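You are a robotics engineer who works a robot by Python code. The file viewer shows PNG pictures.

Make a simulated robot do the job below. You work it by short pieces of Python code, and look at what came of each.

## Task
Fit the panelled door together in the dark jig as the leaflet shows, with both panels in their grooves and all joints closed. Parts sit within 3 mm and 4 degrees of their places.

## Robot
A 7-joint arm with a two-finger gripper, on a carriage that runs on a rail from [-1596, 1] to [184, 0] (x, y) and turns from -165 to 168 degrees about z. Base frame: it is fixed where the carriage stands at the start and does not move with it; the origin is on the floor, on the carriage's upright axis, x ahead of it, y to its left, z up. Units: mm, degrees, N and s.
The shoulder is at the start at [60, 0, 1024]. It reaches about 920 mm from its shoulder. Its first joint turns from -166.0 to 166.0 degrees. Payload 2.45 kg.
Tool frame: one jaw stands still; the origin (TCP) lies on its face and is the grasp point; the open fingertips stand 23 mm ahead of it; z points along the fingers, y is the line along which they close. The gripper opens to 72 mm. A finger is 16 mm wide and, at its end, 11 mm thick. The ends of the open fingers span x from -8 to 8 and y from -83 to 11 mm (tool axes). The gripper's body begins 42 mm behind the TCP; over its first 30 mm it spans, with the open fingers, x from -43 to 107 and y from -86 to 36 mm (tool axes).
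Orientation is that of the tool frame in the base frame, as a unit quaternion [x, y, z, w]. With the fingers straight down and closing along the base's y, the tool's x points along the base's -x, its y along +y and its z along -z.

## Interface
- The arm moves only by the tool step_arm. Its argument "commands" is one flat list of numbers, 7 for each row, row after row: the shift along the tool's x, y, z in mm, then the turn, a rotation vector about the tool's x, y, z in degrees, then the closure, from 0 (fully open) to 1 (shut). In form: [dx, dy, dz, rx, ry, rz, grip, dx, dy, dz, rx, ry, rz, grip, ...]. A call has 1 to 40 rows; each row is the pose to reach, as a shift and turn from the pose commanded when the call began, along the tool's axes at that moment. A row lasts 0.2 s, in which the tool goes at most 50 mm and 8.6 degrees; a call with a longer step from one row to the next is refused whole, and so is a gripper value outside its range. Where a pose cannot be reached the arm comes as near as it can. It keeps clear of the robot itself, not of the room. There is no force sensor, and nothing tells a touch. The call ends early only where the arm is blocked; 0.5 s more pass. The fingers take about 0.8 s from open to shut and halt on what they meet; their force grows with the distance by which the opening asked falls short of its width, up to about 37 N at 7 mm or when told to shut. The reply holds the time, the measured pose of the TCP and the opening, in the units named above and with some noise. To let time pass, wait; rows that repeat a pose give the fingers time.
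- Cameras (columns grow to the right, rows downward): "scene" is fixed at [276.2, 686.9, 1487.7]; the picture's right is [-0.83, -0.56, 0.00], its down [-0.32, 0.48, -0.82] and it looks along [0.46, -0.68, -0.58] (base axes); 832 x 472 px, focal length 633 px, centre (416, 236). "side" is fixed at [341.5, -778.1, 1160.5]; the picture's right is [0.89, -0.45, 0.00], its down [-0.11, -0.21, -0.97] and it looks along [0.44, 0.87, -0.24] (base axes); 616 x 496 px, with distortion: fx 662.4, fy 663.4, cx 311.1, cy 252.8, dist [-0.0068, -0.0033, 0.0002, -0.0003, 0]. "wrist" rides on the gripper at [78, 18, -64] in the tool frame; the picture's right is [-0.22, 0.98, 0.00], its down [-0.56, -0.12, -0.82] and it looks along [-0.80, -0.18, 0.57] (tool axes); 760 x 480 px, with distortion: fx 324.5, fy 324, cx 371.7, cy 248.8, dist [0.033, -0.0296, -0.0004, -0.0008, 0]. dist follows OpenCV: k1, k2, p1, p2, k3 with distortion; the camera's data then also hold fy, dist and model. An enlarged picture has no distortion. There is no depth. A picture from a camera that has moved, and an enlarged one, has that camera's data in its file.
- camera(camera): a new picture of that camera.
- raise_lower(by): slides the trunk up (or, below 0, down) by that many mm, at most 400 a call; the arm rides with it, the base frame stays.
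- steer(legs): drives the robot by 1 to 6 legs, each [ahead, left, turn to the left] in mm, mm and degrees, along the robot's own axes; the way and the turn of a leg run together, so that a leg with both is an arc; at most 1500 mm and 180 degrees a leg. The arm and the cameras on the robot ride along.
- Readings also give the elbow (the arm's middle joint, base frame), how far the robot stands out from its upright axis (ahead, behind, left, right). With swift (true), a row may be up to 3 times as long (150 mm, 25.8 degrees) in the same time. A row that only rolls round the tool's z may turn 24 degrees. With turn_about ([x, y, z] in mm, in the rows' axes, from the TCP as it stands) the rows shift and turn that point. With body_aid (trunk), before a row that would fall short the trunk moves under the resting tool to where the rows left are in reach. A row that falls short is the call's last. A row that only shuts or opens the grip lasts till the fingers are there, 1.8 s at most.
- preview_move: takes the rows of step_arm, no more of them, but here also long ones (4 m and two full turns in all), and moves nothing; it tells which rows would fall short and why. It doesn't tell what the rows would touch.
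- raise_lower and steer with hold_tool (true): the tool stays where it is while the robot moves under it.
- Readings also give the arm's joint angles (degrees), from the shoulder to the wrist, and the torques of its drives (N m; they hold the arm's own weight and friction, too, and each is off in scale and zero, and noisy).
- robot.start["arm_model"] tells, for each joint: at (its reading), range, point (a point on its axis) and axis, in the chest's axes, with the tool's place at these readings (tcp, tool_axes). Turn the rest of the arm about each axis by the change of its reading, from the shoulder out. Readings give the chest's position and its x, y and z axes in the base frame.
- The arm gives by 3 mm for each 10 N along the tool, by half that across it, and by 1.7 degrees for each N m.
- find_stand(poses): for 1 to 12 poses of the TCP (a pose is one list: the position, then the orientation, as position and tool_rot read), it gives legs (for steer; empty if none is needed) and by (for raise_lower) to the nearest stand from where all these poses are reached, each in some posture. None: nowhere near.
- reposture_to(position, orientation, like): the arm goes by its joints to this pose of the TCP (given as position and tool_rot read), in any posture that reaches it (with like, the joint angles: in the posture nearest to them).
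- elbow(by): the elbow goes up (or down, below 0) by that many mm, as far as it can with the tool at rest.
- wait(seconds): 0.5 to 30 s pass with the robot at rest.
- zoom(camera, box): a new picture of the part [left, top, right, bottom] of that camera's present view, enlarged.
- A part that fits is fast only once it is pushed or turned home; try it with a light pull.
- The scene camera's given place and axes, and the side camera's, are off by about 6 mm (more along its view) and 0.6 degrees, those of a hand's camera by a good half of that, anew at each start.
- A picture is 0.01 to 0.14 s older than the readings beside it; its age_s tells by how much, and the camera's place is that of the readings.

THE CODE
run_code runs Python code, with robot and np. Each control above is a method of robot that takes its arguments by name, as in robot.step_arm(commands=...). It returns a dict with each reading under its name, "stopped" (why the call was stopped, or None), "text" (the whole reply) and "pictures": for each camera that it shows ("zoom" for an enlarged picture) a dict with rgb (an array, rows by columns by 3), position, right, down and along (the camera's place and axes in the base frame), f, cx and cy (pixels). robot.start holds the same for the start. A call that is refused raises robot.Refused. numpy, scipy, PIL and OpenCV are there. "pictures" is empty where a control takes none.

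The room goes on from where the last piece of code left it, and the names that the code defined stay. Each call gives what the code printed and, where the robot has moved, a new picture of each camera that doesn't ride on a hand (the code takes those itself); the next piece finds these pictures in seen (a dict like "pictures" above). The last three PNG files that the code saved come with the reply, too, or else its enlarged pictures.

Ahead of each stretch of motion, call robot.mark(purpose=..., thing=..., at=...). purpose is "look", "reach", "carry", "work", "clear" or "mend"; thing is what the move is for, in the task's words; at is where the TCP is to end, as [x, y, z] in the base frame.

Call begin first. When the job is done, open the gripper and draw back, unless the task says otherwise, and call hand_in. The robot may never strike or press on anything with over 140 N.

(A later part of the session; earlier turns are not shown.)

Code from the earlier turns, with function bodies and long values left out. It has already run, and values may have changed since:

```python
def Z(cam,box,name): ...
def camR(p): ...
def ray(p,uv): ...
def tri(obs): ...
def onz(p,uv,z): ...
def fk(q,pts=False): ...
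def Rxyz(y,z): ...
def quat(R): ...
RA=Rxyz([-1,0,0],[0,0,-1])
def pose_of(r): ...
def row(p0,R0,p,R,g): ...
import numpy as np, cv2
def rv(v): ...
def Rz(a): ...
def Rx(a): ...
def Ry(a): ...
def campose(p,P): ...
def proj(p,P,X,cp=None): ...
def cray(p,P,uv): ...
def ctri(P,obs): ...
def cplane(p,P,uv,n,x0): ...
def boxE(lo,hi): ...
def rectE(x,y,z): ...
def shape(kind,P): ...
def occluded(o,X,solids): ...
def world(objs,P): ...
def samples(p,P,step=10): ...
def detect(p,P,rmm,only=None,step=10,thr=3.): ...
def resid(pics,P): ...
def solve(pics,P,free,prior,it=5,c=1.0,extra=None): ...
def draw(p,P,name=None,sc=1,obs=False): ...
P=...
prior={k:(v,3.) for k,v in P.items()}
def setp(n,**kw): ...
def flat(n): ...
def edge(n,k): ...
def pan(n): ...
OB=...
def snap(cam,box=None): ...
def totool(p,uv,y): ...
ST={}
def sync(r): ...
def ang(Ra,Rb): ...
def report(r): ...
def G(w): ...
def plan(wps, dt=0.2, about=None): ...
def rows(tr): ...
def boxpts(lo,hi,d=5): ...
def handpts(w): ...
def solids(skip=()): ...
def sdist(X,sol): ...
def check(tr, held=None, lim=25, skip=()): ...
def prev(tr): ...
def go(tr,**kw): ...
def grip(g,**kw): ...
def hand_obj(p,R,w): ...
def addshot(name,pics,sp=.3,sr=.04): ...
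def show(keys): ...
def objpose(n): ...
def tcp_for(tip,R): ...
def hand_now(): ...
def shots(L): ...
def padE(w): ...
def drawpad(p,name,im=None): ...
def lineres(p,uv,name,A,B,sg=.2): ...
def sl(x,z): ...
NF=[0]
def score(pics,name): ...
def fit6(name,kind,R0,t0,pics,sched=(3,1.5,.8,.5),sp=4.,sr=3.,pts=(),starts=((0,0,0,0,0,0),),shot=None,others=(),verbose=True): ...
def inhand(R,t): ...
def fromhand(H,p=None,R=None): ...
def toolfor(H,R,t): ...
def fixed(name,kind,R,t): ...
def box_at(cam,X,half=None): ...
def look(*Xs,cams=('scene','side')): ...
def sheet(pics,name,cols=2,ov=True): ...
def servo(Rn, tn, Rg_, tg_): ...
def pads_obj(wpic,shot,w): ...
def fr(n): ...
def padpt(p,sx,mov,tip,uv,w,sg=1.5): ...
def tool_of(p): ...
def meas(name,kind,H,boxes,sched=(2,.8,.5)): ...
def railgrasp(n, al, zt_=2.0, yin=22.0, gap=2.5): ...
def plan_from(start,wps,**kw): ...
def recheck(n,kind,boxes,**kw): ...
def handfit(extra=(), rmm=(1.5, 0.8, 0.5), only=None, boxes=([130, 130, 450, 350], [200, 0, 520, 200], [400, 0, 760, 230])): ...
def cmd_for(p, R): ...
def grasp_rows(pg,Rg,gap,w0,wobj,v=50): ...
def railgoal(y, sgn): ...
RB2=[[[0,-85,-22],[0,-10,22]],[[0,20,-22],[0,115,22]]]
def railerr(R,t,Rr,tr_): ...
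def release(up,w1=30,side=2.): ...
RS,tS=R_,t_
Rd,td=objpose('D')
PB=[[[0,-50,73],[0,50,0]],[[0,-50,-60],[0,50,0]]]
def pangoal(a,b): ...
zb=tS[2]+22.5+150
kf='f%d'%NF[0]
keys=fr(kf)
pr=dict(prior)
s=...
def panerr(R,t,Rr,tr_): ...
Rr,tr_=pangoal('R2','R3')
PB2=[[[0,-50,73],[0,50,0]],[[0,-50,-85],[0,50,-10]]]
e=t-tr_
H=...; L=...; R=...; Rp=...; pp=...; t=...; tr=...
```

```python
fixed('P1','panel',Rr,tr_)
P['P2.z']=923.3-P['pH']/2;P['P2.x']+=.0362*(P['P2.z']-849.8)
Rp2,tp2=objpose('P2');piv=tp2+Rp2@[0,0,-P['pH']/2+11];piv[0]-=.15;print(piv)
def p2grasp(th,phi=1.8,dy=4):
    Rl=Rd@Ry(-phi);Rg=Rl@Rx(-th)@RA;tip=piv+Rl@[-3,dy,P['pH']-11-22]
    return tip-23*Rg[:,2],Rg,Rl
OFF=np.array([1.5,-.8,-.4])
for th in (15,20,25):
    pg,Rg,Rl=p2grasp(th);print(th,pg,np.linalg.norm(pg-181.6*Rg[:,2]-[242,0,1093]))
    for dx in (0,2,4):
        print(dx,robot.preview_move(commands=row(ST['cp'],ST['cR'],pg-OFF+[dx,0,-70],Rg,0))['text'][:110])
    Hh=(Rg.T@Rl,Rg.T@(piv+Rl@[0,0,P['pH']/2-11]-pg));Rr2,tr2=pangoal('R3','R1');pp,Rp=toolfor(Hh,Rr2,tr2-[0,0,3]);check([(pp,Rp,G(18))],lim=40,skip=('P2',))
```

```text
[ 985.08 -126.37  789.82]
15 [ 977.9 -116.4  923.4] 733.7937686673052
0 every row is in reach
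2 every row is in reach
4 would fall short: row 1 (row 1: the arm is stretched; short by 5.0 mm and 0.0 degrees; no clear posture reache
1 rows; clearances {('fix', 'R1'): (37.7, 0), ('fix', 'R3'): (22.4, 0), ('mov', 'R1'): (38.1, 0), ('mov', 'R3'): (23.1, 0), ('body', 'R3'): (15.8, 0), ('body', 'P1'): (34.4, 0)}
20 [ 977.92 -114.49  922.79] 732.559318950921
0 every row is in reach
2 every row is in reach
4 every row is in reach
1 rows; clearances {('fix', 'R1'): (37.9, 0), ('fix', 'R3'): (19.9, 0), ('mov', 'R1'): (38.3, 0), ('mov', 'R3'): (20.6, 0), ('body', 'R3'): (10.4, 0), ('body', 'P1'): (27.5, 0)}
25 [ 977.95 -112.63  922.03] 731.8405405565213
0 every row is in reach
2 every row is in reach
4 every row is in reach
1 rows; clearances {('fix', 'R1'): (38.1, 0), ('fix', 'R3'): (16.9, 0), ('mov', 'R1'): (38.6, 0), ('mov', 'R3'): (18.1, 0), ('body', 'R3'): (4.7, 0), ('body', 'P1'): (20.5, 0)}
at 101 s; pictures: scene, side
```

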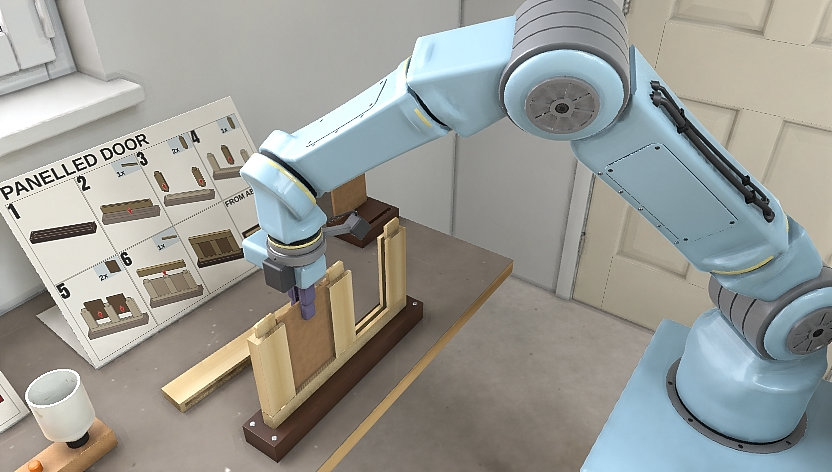

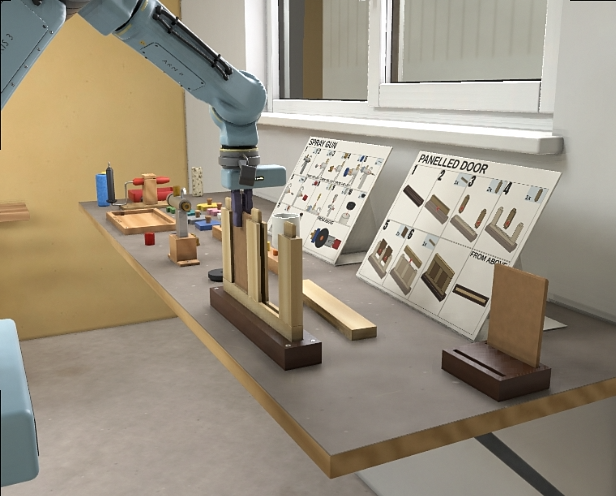

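```python
robot.mark(purpose='clear',thing='first panel',at=list(map(float,ST['p']+[-2,0,70])))
go(release(2.6,w1=20,side=2.5))
p_before=ST['p'].copy()
r=robot.raise_lower(by=70);ST['cp']=ST['cp']+[0,0,70];sync(r);report(r);print(r['trunk travel left (down, up)'])
pg,Rg,Rl=p2grasp(20)
tr=plan([dict(p=[850,60,1025],R=rv(ang(Rg,ST['cR'])*.5)@ST['cR'],a=.6),dict(p=pg-OFF+Rl@[-2,0,68],R=Rg,g=G(28),a=.4),dict(p=pg-OFF+Rl@[0,0,36],v=60)])
check([(p+OFF,R,g) for p,R,g in tr],lim=45);prev(tr)
```

```text
t 102.1 stopped None w 20.2 pos [729.82 263.75 962.47] read [728.1 263.5 960.9] err [2.09 0.61 0.77] rot err [-0.22  0.02 -0.06]
  q [-47.2, 41.0, -29.0, 91.7, 6.2, 62.3, -96.4] tau [-2.4, -32.03, -2.85, -7.78, 0.04, -0.03, 0.1] elbow [454.3, 200.8, 1310.8] chest [181.8, -0.0, 1023.8]
t 103.5 stopped None w 20.2 pos [ 729.5   263.24 1031.12] read [ 727.8  263.9 1030.1] err [ 1.77  0.1  -0.59] rot err [-0.31 -0.05 -0.11]
  q [-47.2, 41.2, -29.1, 91.9, 6.6, 62.0, -96.5] tau [-2.68, -31.9, -3.22, -8.17, -0.04, 0.11, 0.03] elbow [457.1, 200.3, 1378.4] chest [180.5, -0.0, 1094.5]
[-577.0, 13.0]
18 rows; clearances {('fix', 'P1'): (42.7, 1), ('fix', 'R3'): (30.3, 2), ('mov', 'R3'): (44.9, 1), ('fix', 'P2'): (15.9, 17), ('mov', 'P2'): (18.7, 17)}
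preview: every row is in reach
at 104 s; pictures: scene, side
```

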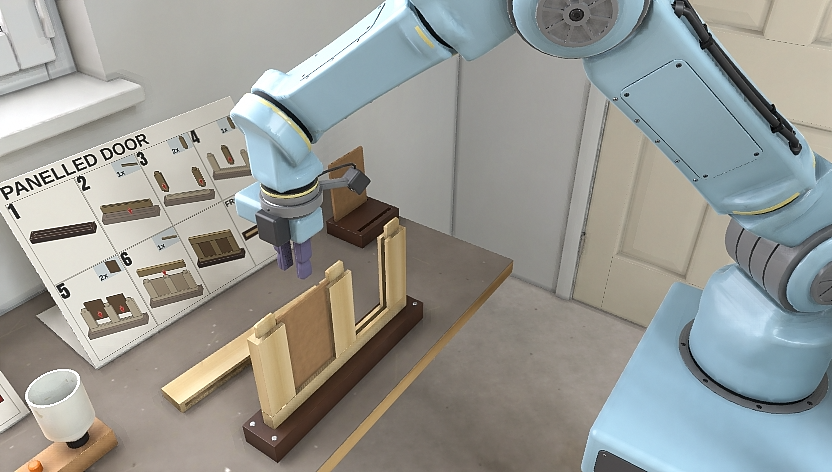

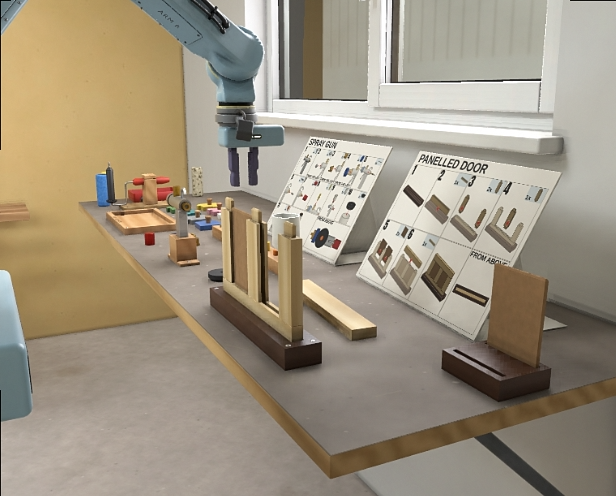

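```python
robot.mark(purpose='reach',thing='second panel',at=list(map(float,pg)))
go(tr)
old=OB['P2'];R,t,L=recheck('P2','panel',PB,sched=(2,.8,.5));OB['P2']=old
A=handfit(look(ST['p']+ST['R']@[0,-15,0]),only=('P2','D','H','S1','J'))
sheet(L[:2]+A[:2],'a')
```

```text
t 107.6 stopped None w 28.1 pos [ 977.19 -113.76  959.28] read [ 976.3 -114.4  958.8] err [ 1.89 -0.07  0.1 ] rot err [ 0.01  0.08 -0.14]
  q [-0.8, 79.9, -32.9, 19.7, -15.6, 94.5, -124.8] tau [-1.88, -44.05, -1.95, -8.23, -0.18, -0.23, 0.17] elbow [647.0, -17.1, 1134.5] chest [180.4, 0.1, 1094.2]
P2 score 0.95 med 0.23 t [ 987.33 -126.29  851.09] shift [-0.13  0.04  0.05  0.07 -0.02 -0.01] sd [0.03 0.03 0.05 0.05 0.05 0.04]
  moved [-0.13  0.04  0.05] [ 0.07 -0.02 -0.01]
hand [ 977.   -113.75  959.85] vs est [-0.18  0.01  0.57] vs cmd [ 1.71 -0.07  0.67] rot [-0.1   0.08 -0.09] sd [0.06 0.09 0.06 0.03 0.02 0.02] med 0.31
at 108 s; pictures: scene, side, a.png
```

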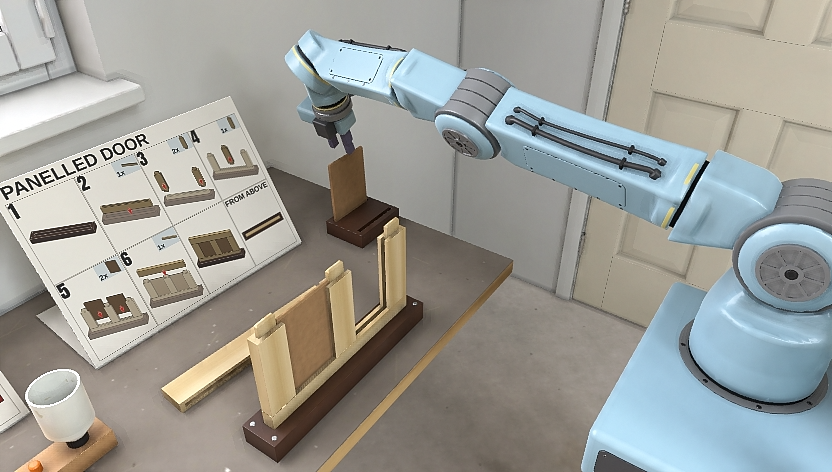

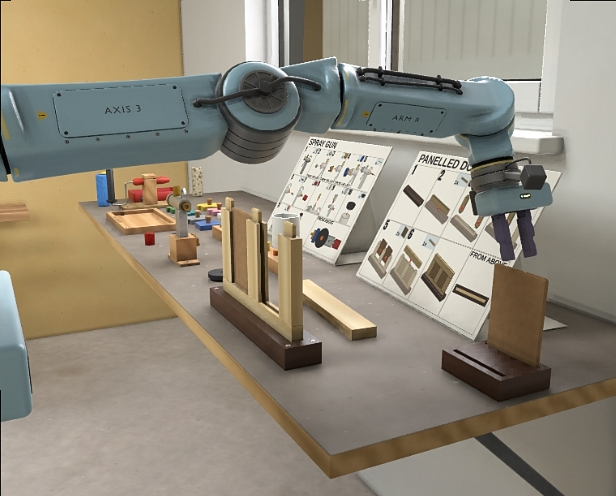

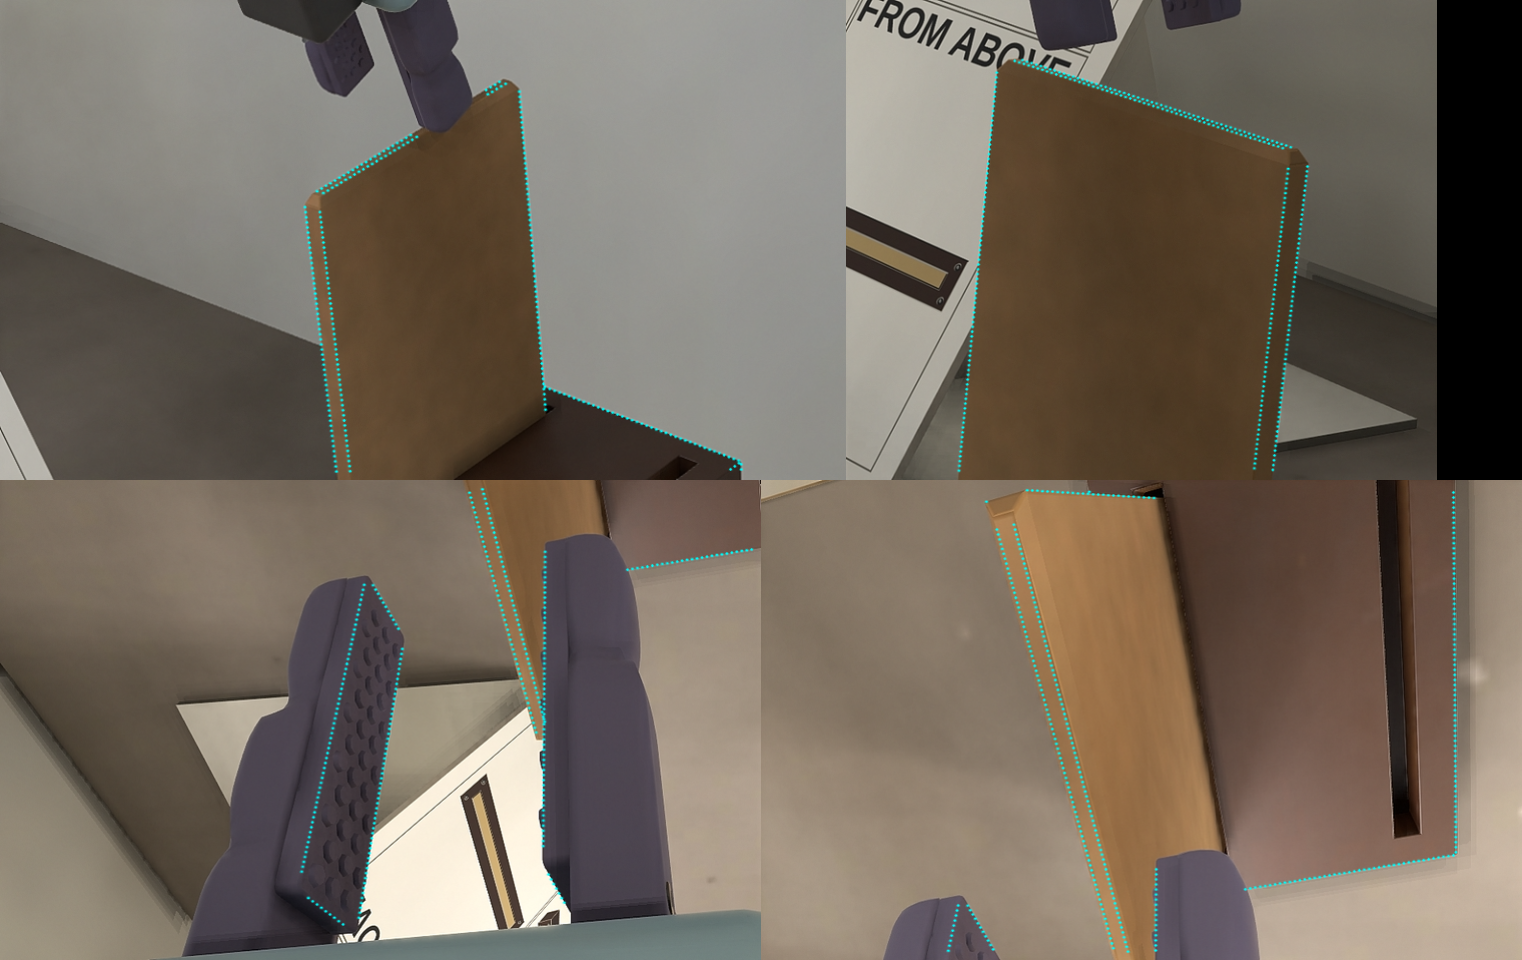

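```python
pc,Rc=cmd_for(pg+[.4,0,0],Rg)
tr=plan([dict(p=pc,R=Rc,v=50,a=.3,g=G(24))])
tr+=[(pc,Rc,G(17)),(pc,Rc,G(11)),(pc,Rc,G(5)),(pc,Rc,1.),(pc,Rc,1.)]
check(tr[:-5]);prev(tr)
robot.mark(purpose='reach',thing='second panel',at=list(map(float,pg)))
go(tr)
fixed('P2','panel',Rl,piv+Rl@[0,0,P['pH']/2-11])
R,t,L=recheck('P2','panel',PB,sched=(2,.8,.5));print(ang(R,Rd),ang(R,Rl))
A=handfit(look(ST['p']+ST['R']@[0,-15,0]),only=('P2','D','H','S1','J'));H=inhand(R,t);print(H)
Rr,tr_=pangoal('R3','R1');print(Rr,tr_)
pp,Rp=toolfor(H,Rr,np.r_[tr_[:2],zb+8+P['pH']/2]);pp,Rp=cmd_for(pp,Rp);print(pp)
tr=plan([dict(p=ST['cp']+R[:,2]*42,v=50,a=.25),dict(p=[870,-10,1085],R=Rp,a=.5),dict(p=pp+[25,-10,20],a=.4),dict(p=pp,v=70,a=.4)])
check(tr[2:],held=('P2','panel',H[0],H[1],6),lim=45);prev(tr)
sheet(L,'a')
```

```text
6 rows; clearances {('fix', 'P2'): (8.8, 5), ('mov', 'P2'): (7.7, 5)}
preview: every row is in reach
t 115.6 stopped None w 6.2 pos [ 978.13 -113.04  922.54] read [ 977.2 -113.   922. ] err [1.52 1.38 0.42] rot err [-0.1   0.08 -0.08]
  q [-0.8, 82.6, -31.9, 20.1, -14.7, 90.5, -122.1] tau [-2.21, -44.83, -1.96, -8.43, -0.25, -0.18, 0.12] elbow [649.2, -16.2, 1114.1] chest [180.6, -0.0, 1094.2]
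P2 score 0.94 med 0.22 t [ 983.   -125.42  851.36] shift [-0.15  0.94  0.3   0.06 -0.   -0.11] sd [0.03 0.04 0.06 0.05 0.05 0.04]
  moved [-0.15  0.94  0.3 ] [ 0.06 -0.   -0.11]
[ 0.06 -1.8  -0.11] [ 0.06 -0.   -0.11]
hand [ 978.   -114.05  922.4 ] vs est [-0.13 -1.02 -0.14] vs cmd [1.39 0.37 0.28] rot [-0.14  0.13  0.02] sd [0.08 0.14 0.09 0.04 0.04 0.04] med 0.33
(array([[ 0.  , -0.94,  0.34],
       [-1.  , -0.  ,  0.  ],
       [ 0.  , -0.34, -0.94]]), array([-13.7 ,  -2.83,  70.76]))
[[ 1. -0.  0.]
 [ 0.  1.  0.]
 [ 0.  0.  1.]] [734.2  135.63 892.55]
[ 729.99  146.69 1129.43]
17 rows; clearances {('held', 'D'): (0.5, 0), ('held', 'table'): (30.1, 0), ('held', 'R1'): (10.1, 16), ('held', 'R3'): (10.3, 16), ('held', 'P1'): (41.3, 16)}
preview: every row is in reach
at 116 s; pictures: scene, side, a.png
```

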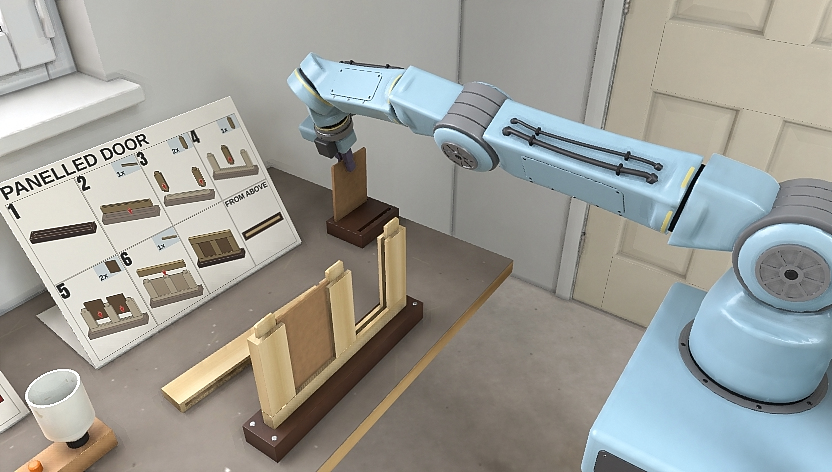

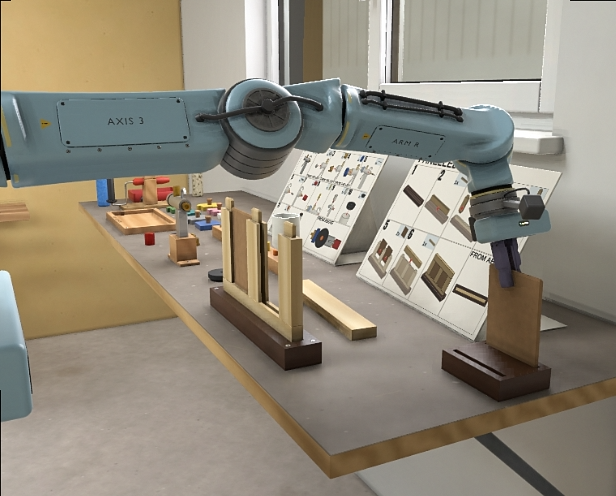

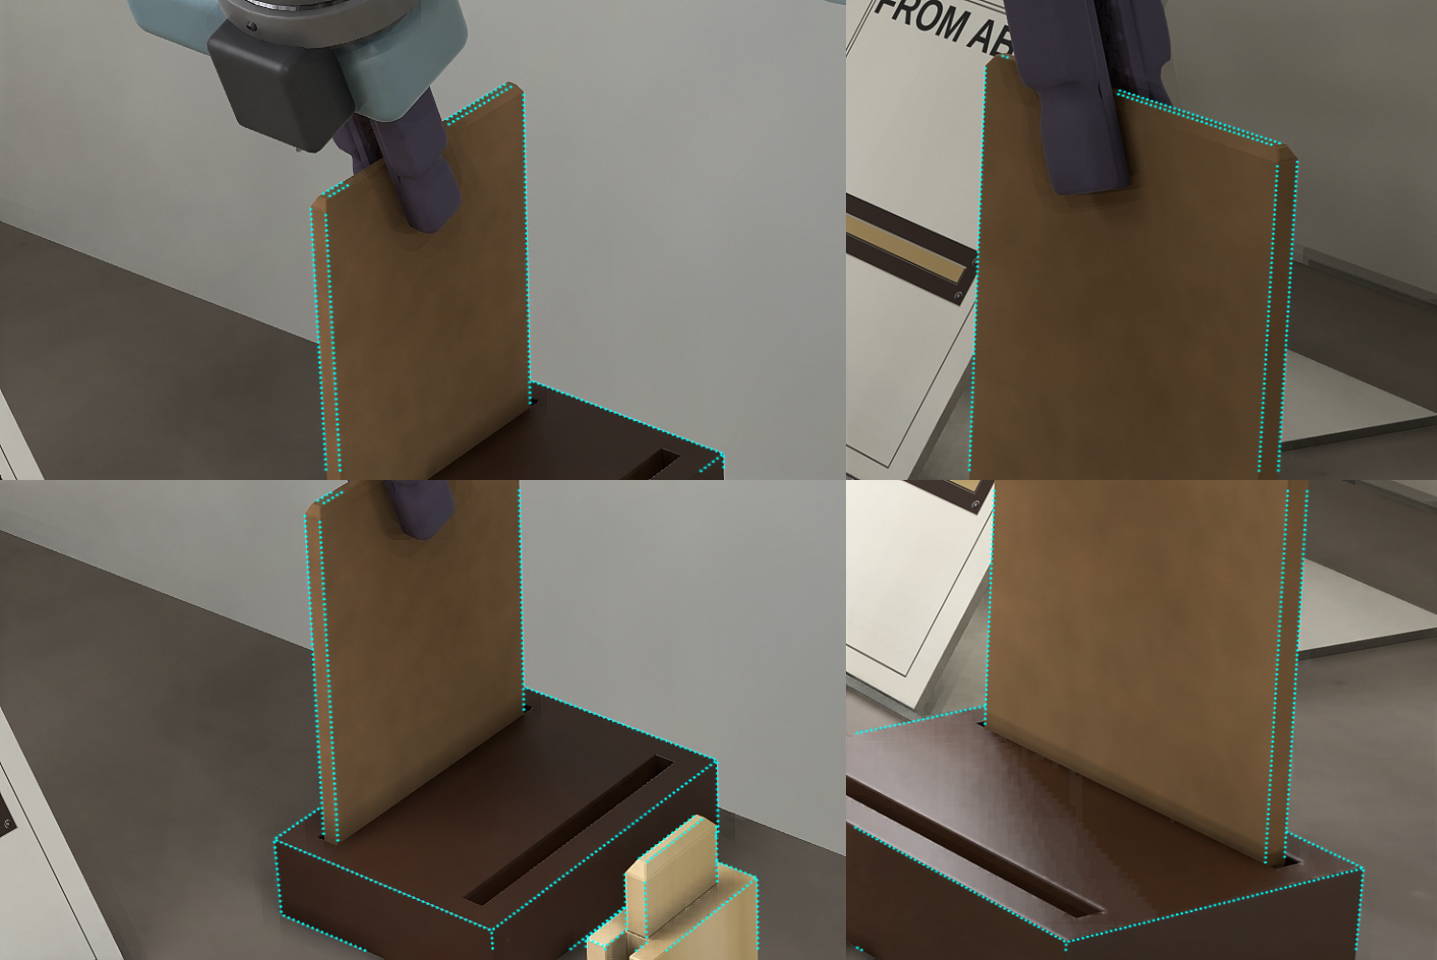

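```python
tr=plan([dict(p=ST['cp']+R[:,2]*44+[0,-.5,0],v=50,a=.25),dict(p=[870,-10,1085],R=Rp,a=.5),dict(p=pp+[25,-10,20],a=.4),dict(p=pp,v=70,a=.4)])
robot.mark(purpose='carry',thing='second panel',at=list(map(float,pp-[0,0,166])))
go(tr)
for n,k in (('R1','rail'),('R3','mrail')):
    R_,t_,L2=recheck(n,k,RB2,sched=(2,.8,.5))
old=OB['D'];recheck('D','stand',[[[-45,-60,0],[45,60,-30]]],sched=(2,.8,.5));OB['D']=old
Rr,tr_=pangoal('R3','R1')
R,t,L=meas('P2','panel',H,[[[0,-50,73],[0,50,0]],[[0,-50,-95],[0,50,-20]]],sched=(3,1.5,.8,.5));panerr(R,t,Rr,tr_)
sheet(L,'a')
```

```text
t 119.9 stopped None w 6.2 pos [ 730.8   147.5  1128.92] read [ 728.9  147.2 1128.2] err [ 0.8   0.81 -0.51] rot err [ 0.02 -0.08 -0.11]
  q [-50.5, 34.9, -42.1, 91.0, -18.7, 78.2, -100.6] tau [-1.49, -27.19, -3.76, -8.54, -0.26, 0.06, 0.07] elbow [423.4, 184.6, 1412.7] chest [182.5, 0.5, 1092.3]
R1 score 0.87 med 0.23 t [734.24  71.92 893.39] shift [ 0.    0.02 -0.02  0.01  0.01 -0.05] sd [0.02 0.04 0.03 0.04 0.02 0.06]
  moved [ 0.    0.02 -0.02] [ 0.01  0.01 -0.05]
R3 score 0.84 med 0.26 t [734.6  199.44 893.42] shift [ 0.45  0.07 -0.01  0.04 -0.03 -0.44] sd [0.02 0.04 0.04 0.04 0.02 0.06]
  moved [ 0.45  0.07 -0.01] [ 0.04 -0.03 -0.44]
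D score 0.86 med 0.25 t [ 954.63 -126.22  801.02] shift [ 0.01  0.08  0.   -0.05  0.1   0.02] sd [0.05 0.05 0.03 0.04 0.05 0.05]
  moved [0.01 0.08 0.  ] [-0.05  0.1   0.02]
P2 score 0.93 med 0.20 t [ 733.99  135.45 1058.89] shift [ 0.15 -0.81  1.15 -0.1  -0.04  0.1 ] sd [0.02 0.04 0.04 0.05 0.03 0.03]
rot [ 0.06 -0.24  0.18] bottom off [ -0.13  -0.16 166.33] top off [ -0.74  -0.3  166.33]
at 120 s; pictures: scene, side, a.png
```

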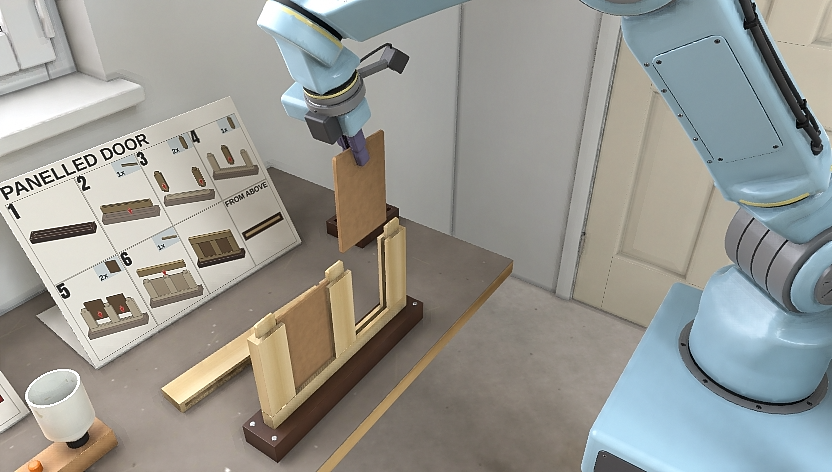

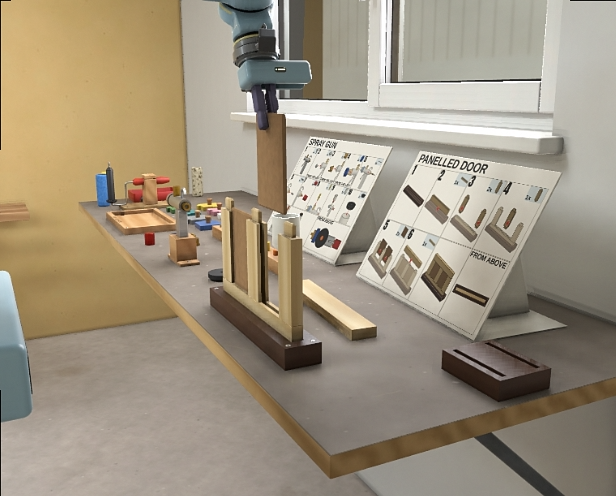

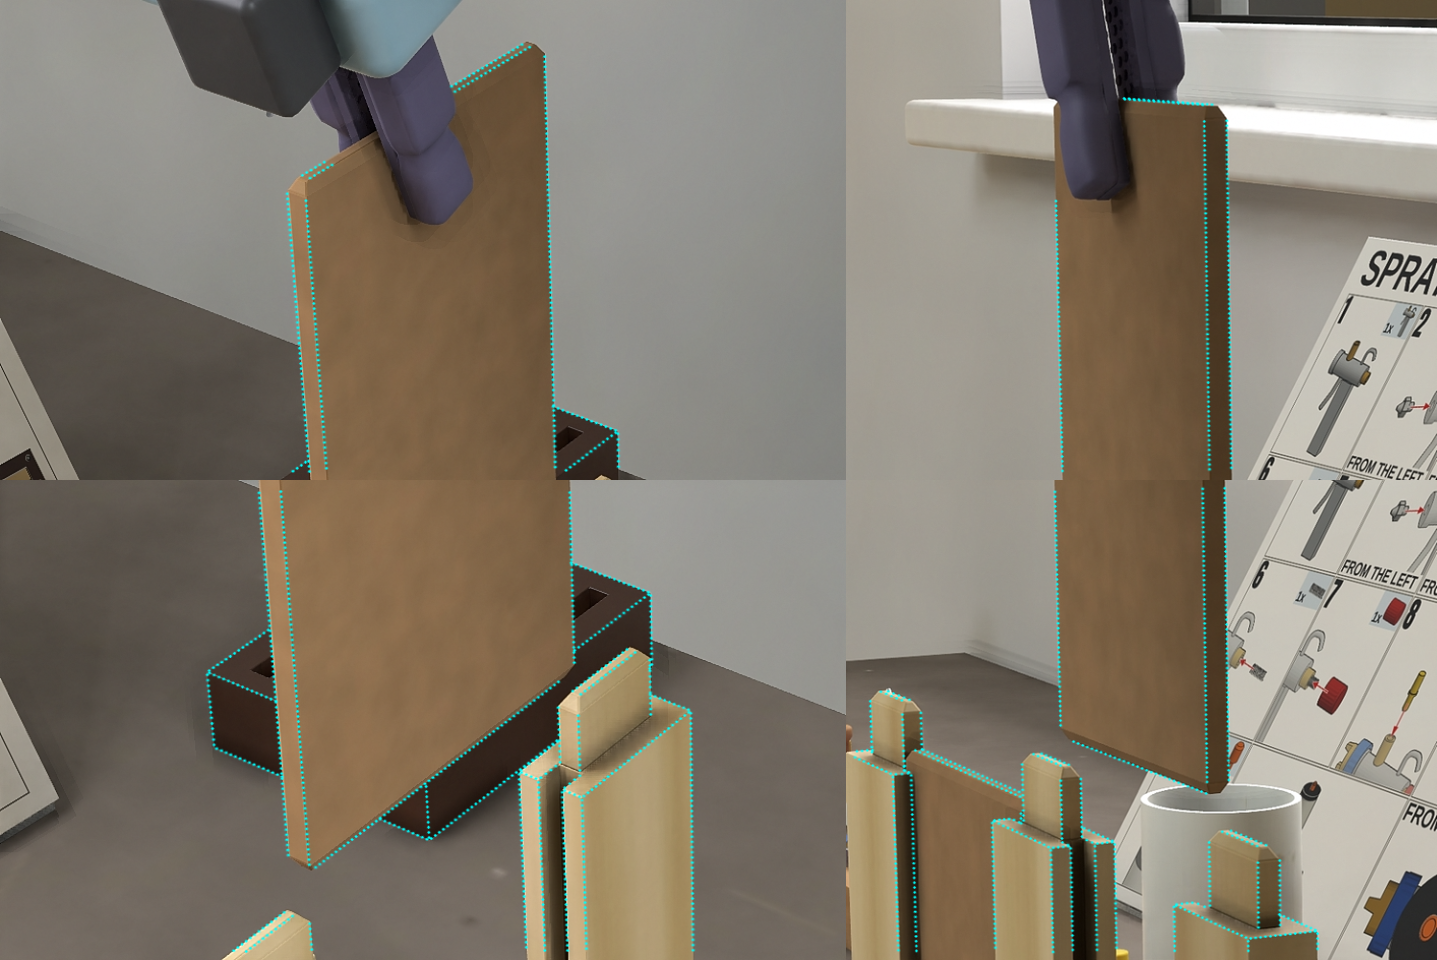

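```python
H=inhand(R,t);pp,Rp=servo(R,t,Rz(.1)@Rr,tr_+[0,.2,0])
robot.mark(purpose='carry',thing='second panel',at=list(map(float,pp)))
tr=plan([dict(p=pp+[0,0,161],R=Rp,v=22,a=.2),dict(p=pp+[0,0,129],v=28,a=.2)])
go(tr)
R,t,L=meas('P2','panel',H,PB2,sched=(3,1.5,.8,.5));panerr(R,t,Rr,tr_)
e=t-tr_
if abs(e[2]-129)<1.8 and np.abs(e[:2]).max()<1.2:
    H=inhand(R,t);pp,Rp=servo(R,t,Rr,tr_+[0,-.2,0])
    robot.mark(purpose='work',thing='second panel',at=list(map(float,pp)))
    tr=plan([dict(p=pp+[0,0,120],R=Rp,v=40,a=.2),dict(p=pp+[0,0,14],v=65,a=.4),dict(p=pp+[0,0,-3],v=17,a=.2)])
    go(tr)
    R,t=fromhand(H);panerr(R,t,Rr,tr_);fixed('P2','panel',Rr,tr_)
    L=look(*[[t+R@np.array(x,float) for x in b] for b in PB2])
sheet(L,'a')
```

```text
t 121.7 stopped None w 6.2 pos [ 732.16  147.06 1091.94] read [ 731.9  146.9 1091.8] err [ 1.42 -0.13 -0.16] rot err [-0.29  0.04 -0.11]
  q [-50.3, 37.8, -41.6, 93.5, -15.2, 72.8, -99.0] tau [-1.76, -27.67, -3.8, -8.3, -0.17, 0.08, 0.14] elbow [435.7, 193.2, 1397.7] chest [182.4, 0.5, 1092.3]
P2 score 0.92 med 0.18 t [ 734.11  135.27 1021.9 ] shift [-0.79  0.71 -0.07  0.01  0.09  0.02] sd [0.02 0.04 0.05 0.06 0.03 0.03]
rot [-0.3   0.21  0.12] bottom off [ -0.58  -0.78 129.35] top off [ -0.05  -0.03 129.34]
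t 125.3 stopped None w 6.2 pos [732.11 147.68 961.45] read [730.8 147.3 961.2] err [1.28 0.64 1.65] rot err [-0.12 -0.08  0.11]
  q [-47.3, 48.6, -36.5, 99.5, -3.3, 53.2, -92.6] tau [-0.59, -27.63, -3.81, -6.33, -0.07, -0.2, 0.09] elbow [475.5, 225.5, 1338.1] chest [182.2, 0.5, 1091.9]
rot [ 0.17 -0.12  0.22] bottom off [ 0.19  1.01 -1.22] top off [-0.1   0.58 -1.22]
at 125 s; pictures: scene, side, a.png
```

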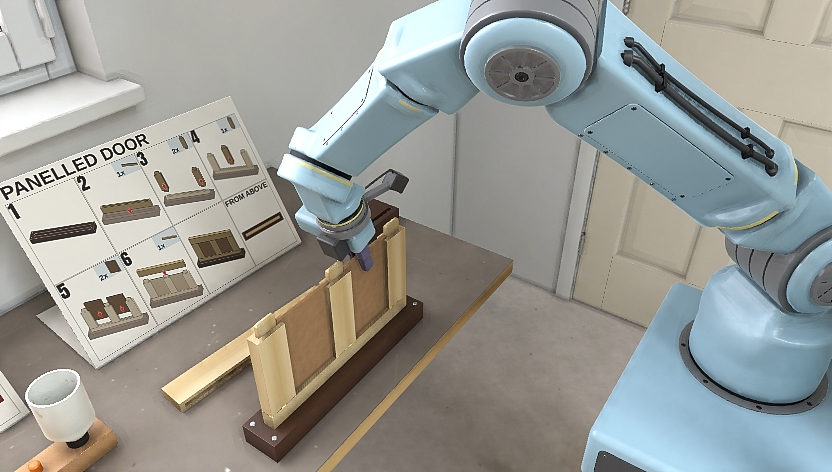

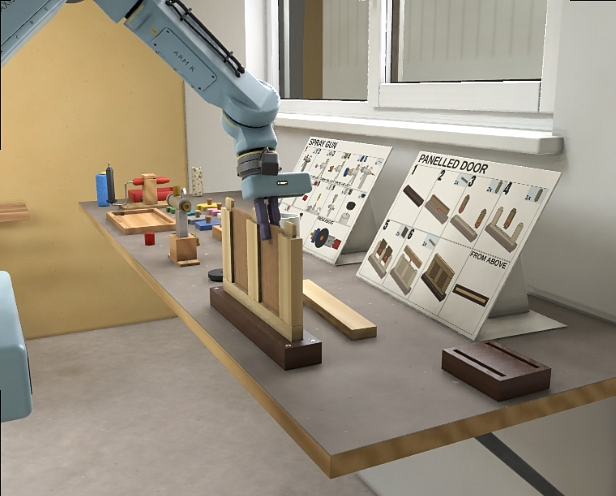

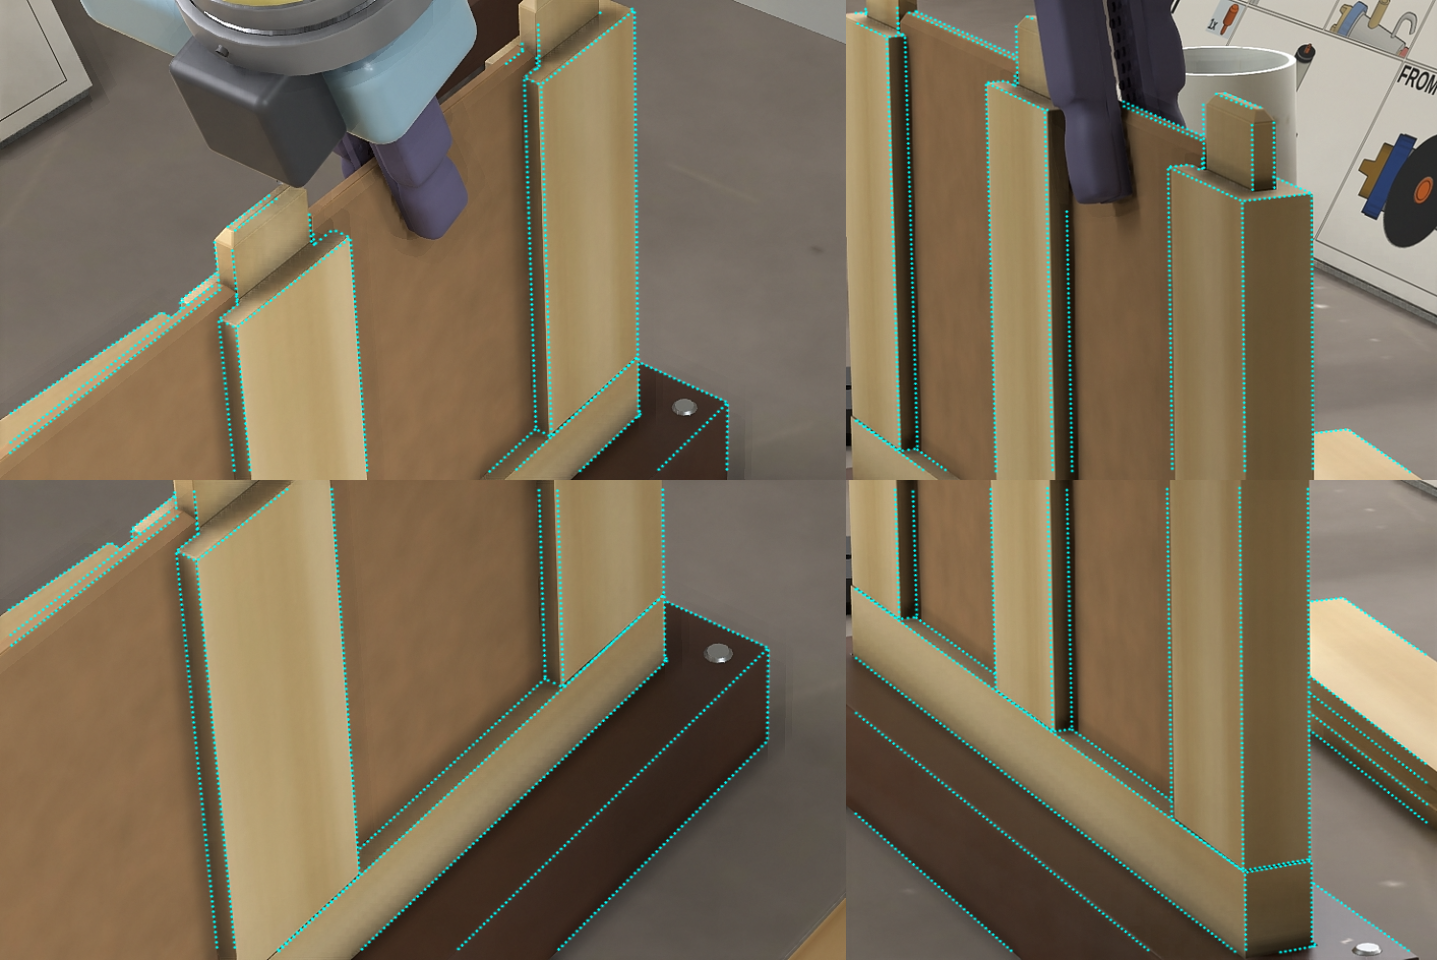

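```python
R1s,t1s=objpose('S1');e=Rz(P['S1.a'])
Rg=e@RA
DEP=5.2
pg=t1s+e@[-22.5-2.5,-36,P['T']/2-DEP+23];print(pg)
OFF=np.array([1.6,-.3,.3])
tr=release(2.0,w1=20,side=2.5);c=tr[-1][0];om=ang(Rg,ST['cR'])
t2=plan_from(tr[-1],[dict(p=c+[0,4,62],v=130,a=.3),dict(p=[850,185,1010],R=rv(om*.7)@ST['cR'],g=G(45),a=.5),dict(p=pg-OFF+[0,0,55],R=Rg,g=G(56),a=.4),dict(p=pg-OFF+[0,0,16],v=60)])
check([(p+OFF,R,g) for p,R,g in t2[2:]],lim=50);prev(tr+t2)
# placing pose
Rtop=RS@Rx(180)@Rz(180);print(Rtop)
H=(Rg.T@R1s,Rg.T@(t1s-pg-e@[2.5,0,0]))
ttop=np.array([734.5,199.1,tS[2]+22.5+130+22.5])
pp,Rp=toolfor(H,Rtop,ttop);print(pp,Rp);check([(pp,Rp,G(45))],lim=40,skip=('S1',))
```

```text
[856.71 201.66 808.03]
13 rows; clearances {('fix', 'R3'): (34.0, 1), ('fix', 'P2'): (27.3, 0), ('mov', 'R3'): (41.2, 0), ('mov', 'P2'): (33.4, 0), ('fix', 'S1'): (11.1, 12), ('mov', 'S1'): (13.7, 12), ('fix', 'table'): (29.6, 12), ('mov', 'table'): (29.6, 12)}
preview: every row is in reach
[[-1.  0.  0.]
 [ 0.  1.  0.]
 [-0.  0. -1.]]
[707.33 163.13 958.22] [[-0.  0.  1.]
 [-1.  0. -0.]
 [-0. -1.  0.]]
1 rows; clearances {('fix', 'R3'): (6.0, 0), ('fix', 'P2'): (1.1, 0), ('mov', 'R3'): (30.0, 0), ('mov', 'P2'): (38.5, 0)}
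at 125 s; pictures: scene, side
```

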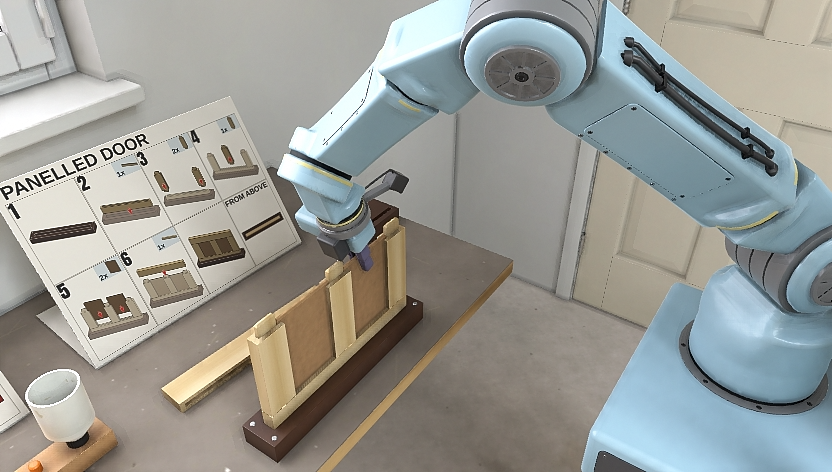

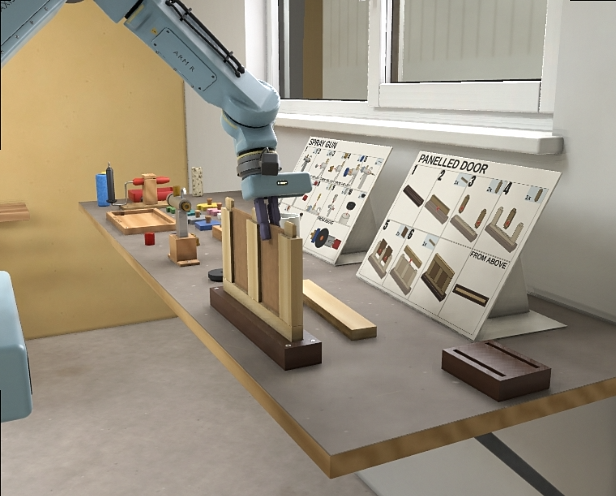

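```python
t2=plan_from(tr[-1],[dict(p=c+[0,4,62],v=130,a=.3),dict(p=[850,185,1010],R=rv(om*.7)@ST['cR'],g=G(45),a=.5),dict(p=pg-OFF+[0,0,80],R=Rg,g=G(56),a=.4),dict(p=pg-OFF+[0,0,42],v=70)])
robot.mark(purpose='reach',thing='top stile',at=list(map(float,pg)))
go(tr+t2)
def armclear(r,dz=0):
    q=np.array(r['joint angles']);p,R,PTS=fk(q,True);ch=np.array(r['chest position']);PTS=PTS+ch
    Rr_=np.eye(3)
    w=PTS[5]+[0,0,dz];a=PTS[4]+[0,0,dz*.6]
    X=a+np.outer(np.linspace(-.3,1,40),w-a);S=solids()
    return {n:round(float(sdist(X,S[n])),0) for n in('R1','R2','R3','P1','P2')}
print('forearm axis to parts, now and at the grasp',armclear(ST['r']),armclear(ST['r'],-42))
old=OB['S1'];R,t,L=recheck('S1','stile',[[[0,-150,0],[0,-70,0]],[[0,150,0],[0,70,0]]],sched=(2,.8,.5));OB['S1']=old
A=handfit(look(ST['p']+ST['R']@[0,-25,0]))
sheet(A[:3]+A[4:]+shots([('side',[200,130,400,290])]),'a')
```

```text
t 129.1 stopped None w 56.1 pos [856.47 201.32 849.47] read [854.9 201.7 848.7] err [ 1.36 -0.65 -0.26] rot err [-0.17  0.08  0.16]
  q [-29.8, 67.8, -23.4, 68.0, 13.0, 58.4, -99.9] tau [-2.75, -40.62, -3.0, -7.36, 0.06, -0.11, 0.12] elbow [587.6, 180.6, 1215.5] chest [182.4, 0.5, 1091.9]
forearm axis to parts, now and at the grasp {'R1': 165.0, 'R2': 160.0, 'R3': 116.0, 'P1': 128.0, 'P2': 129.0} {'R1': 146.0, 'R2': 141.0, 'R3': 89.0, 'P1': 100.0, 'P2': 101.0}
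S1 score 0.95 med 0.08 t [884.64 235.43 780.83] shift [-0.03  0.01  0.    0.02 -0.03  0.01] sd [0.05 0.05 0.05 0.02 0.08 0.02]
  moved [-0.03  0.01  0.  ] [ 0.02 -0.03  0.01]
hand [856.12 201.42 850.22] vs est [-0.35  0.1   0.75] vs cmd [ 1.01 -0.55  0.49] rot [-0.1   0.18  0.13] sd [0.08 0.1  0.05 0.05 0.03 0.02] med 0.21
at 129 s; pictures: scene, side, a.png
```

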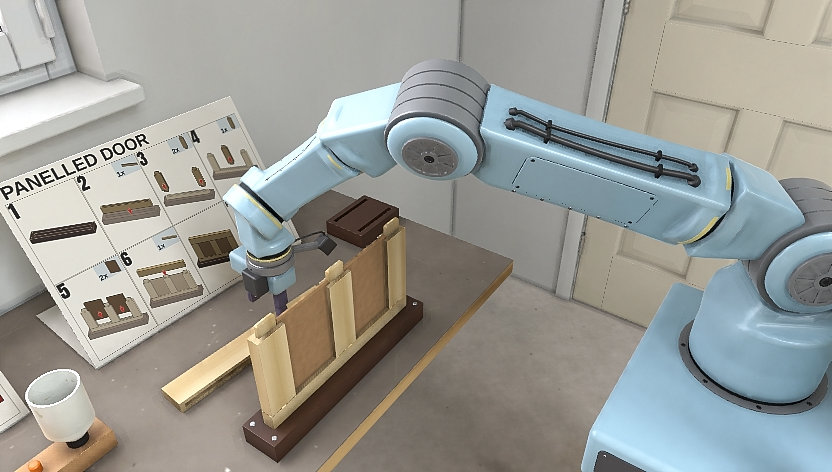

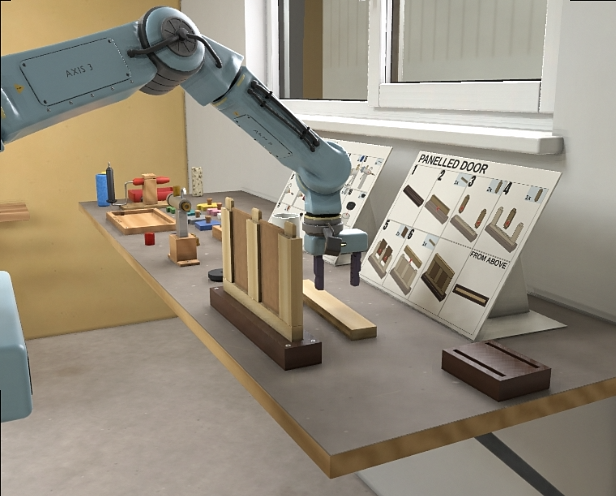

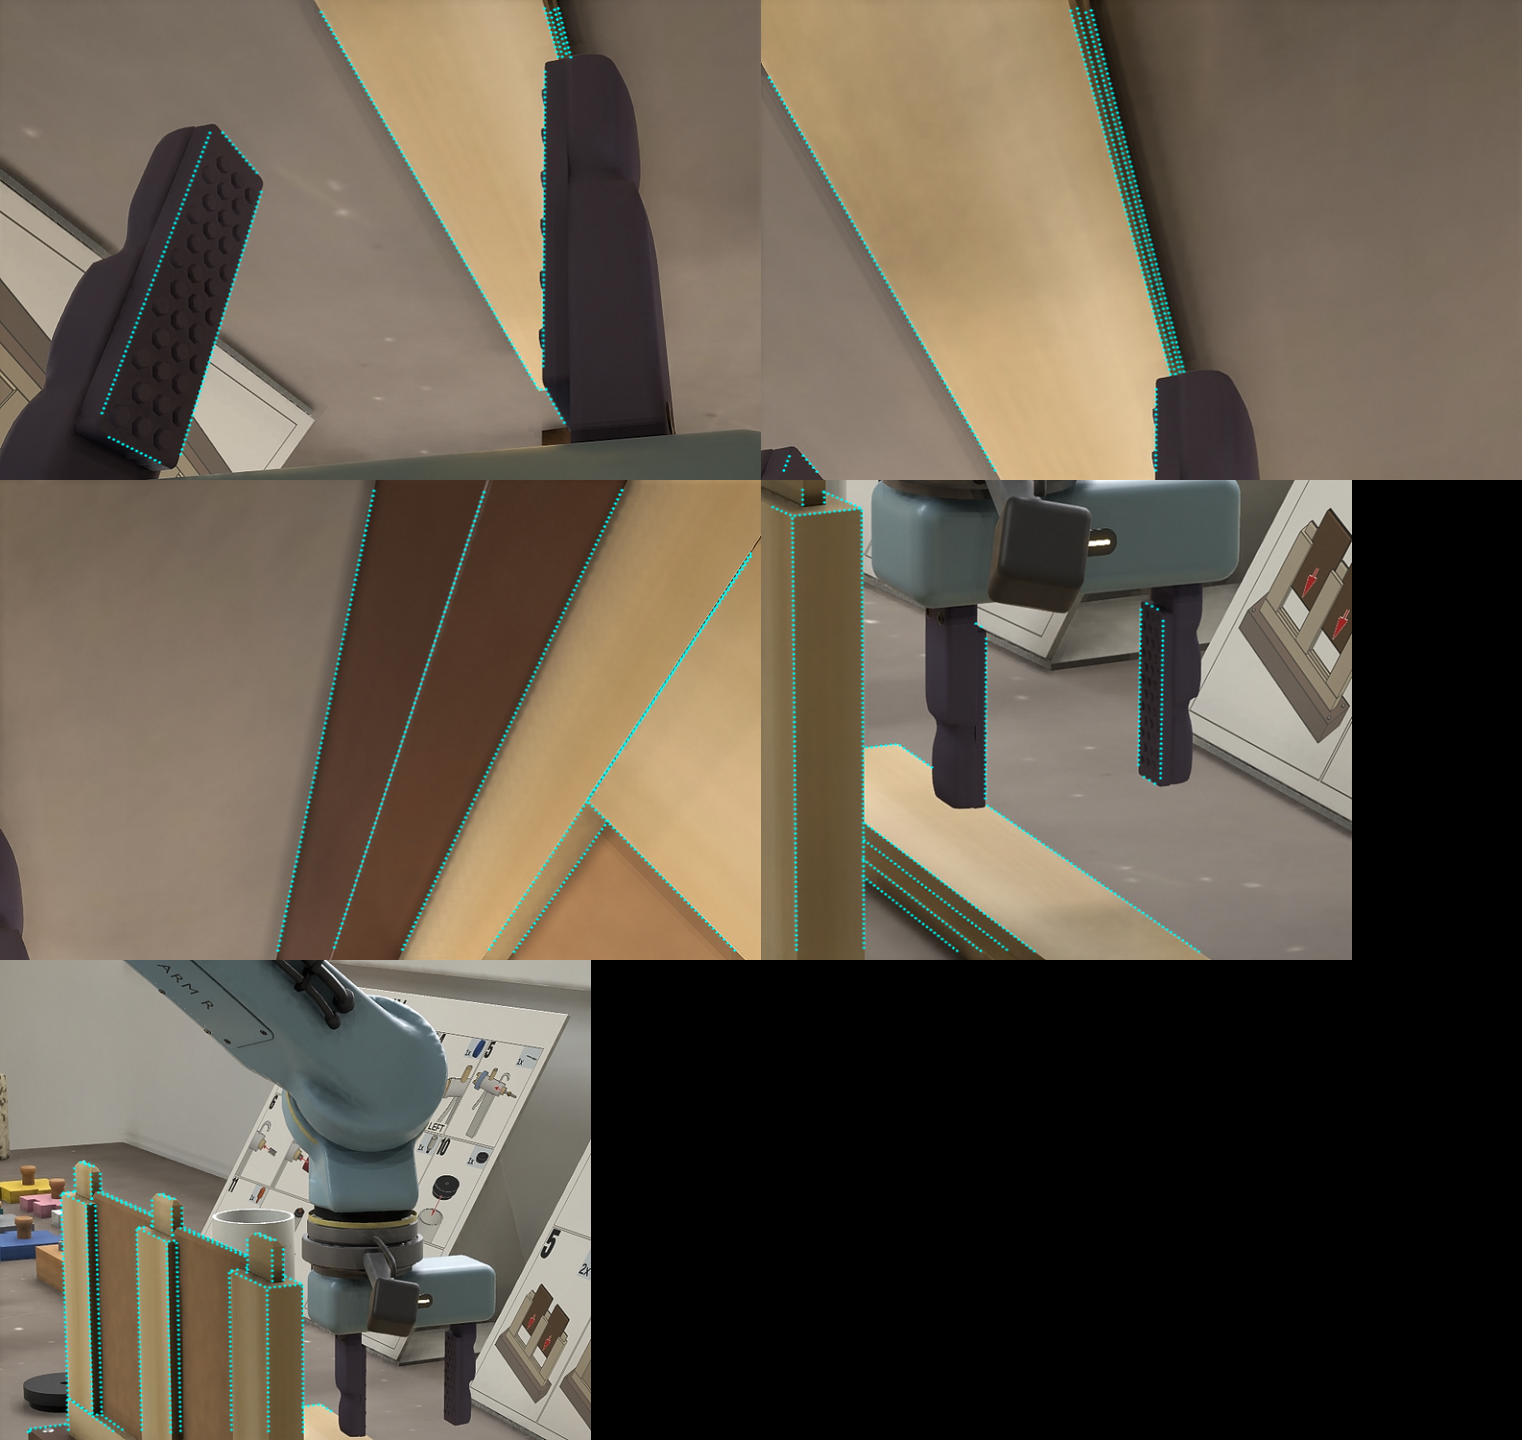

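```python
pc,Rc=cmd_for(pg,Rg)
tr=plan([dict(p=pc+[0,0,8],R=Rc,v=60,a=.3,g=G(54)),dict(p=pc,v=25,a=.2)])
go(tr)
A=handfit(look(ST['p']+ST['R']@[0,-25,10]))
for y in (0,-45):
    print('tip in stile frame',e.T@(ST['p']+ST['R']@[0,y,23]-t1s),'depth',t1s[2]+P['T']/2-(ST['p']+ST['R']@[0,y,23])[2])
sheet(A[:2]+A[4:],'a')
```

```text
t 130.6 stopped None w 53.9 pos [857.03 202.16 805.78] read [856.  202.5 804.7] err [ 1.32 -0.05 -1.75] rot err [ 0.02 -0.05 -0.22]
  q [-28.9, 72.2, -21.9, 66.0, 14.7, 54.6, -98.4] tau [-1.88, -41.14, -2.84, -7.67, 0.06, -0.07, 0.07] elbow [595.8, 179.1, 1181.4] chest [182.5, 0.5, 1091.9]
hand [857.24 201.42 806.85] vs est [ 0.21 -0.74  1.07] vs cmd [ 1.54 -0.79 -0.68] rot [-0.09  0.   -0.24] sd [0.08 0.15 0.15 0.06 0.04 0.05] med 0.12
tip in stile frame [-24.38 -36.19   3.03] depth 6.372634548806104
tip in stile frame [ 20.62 -36.49   3.17] depth 6.232660905097987
at 131 s; pictures: scene, side, a.png
```

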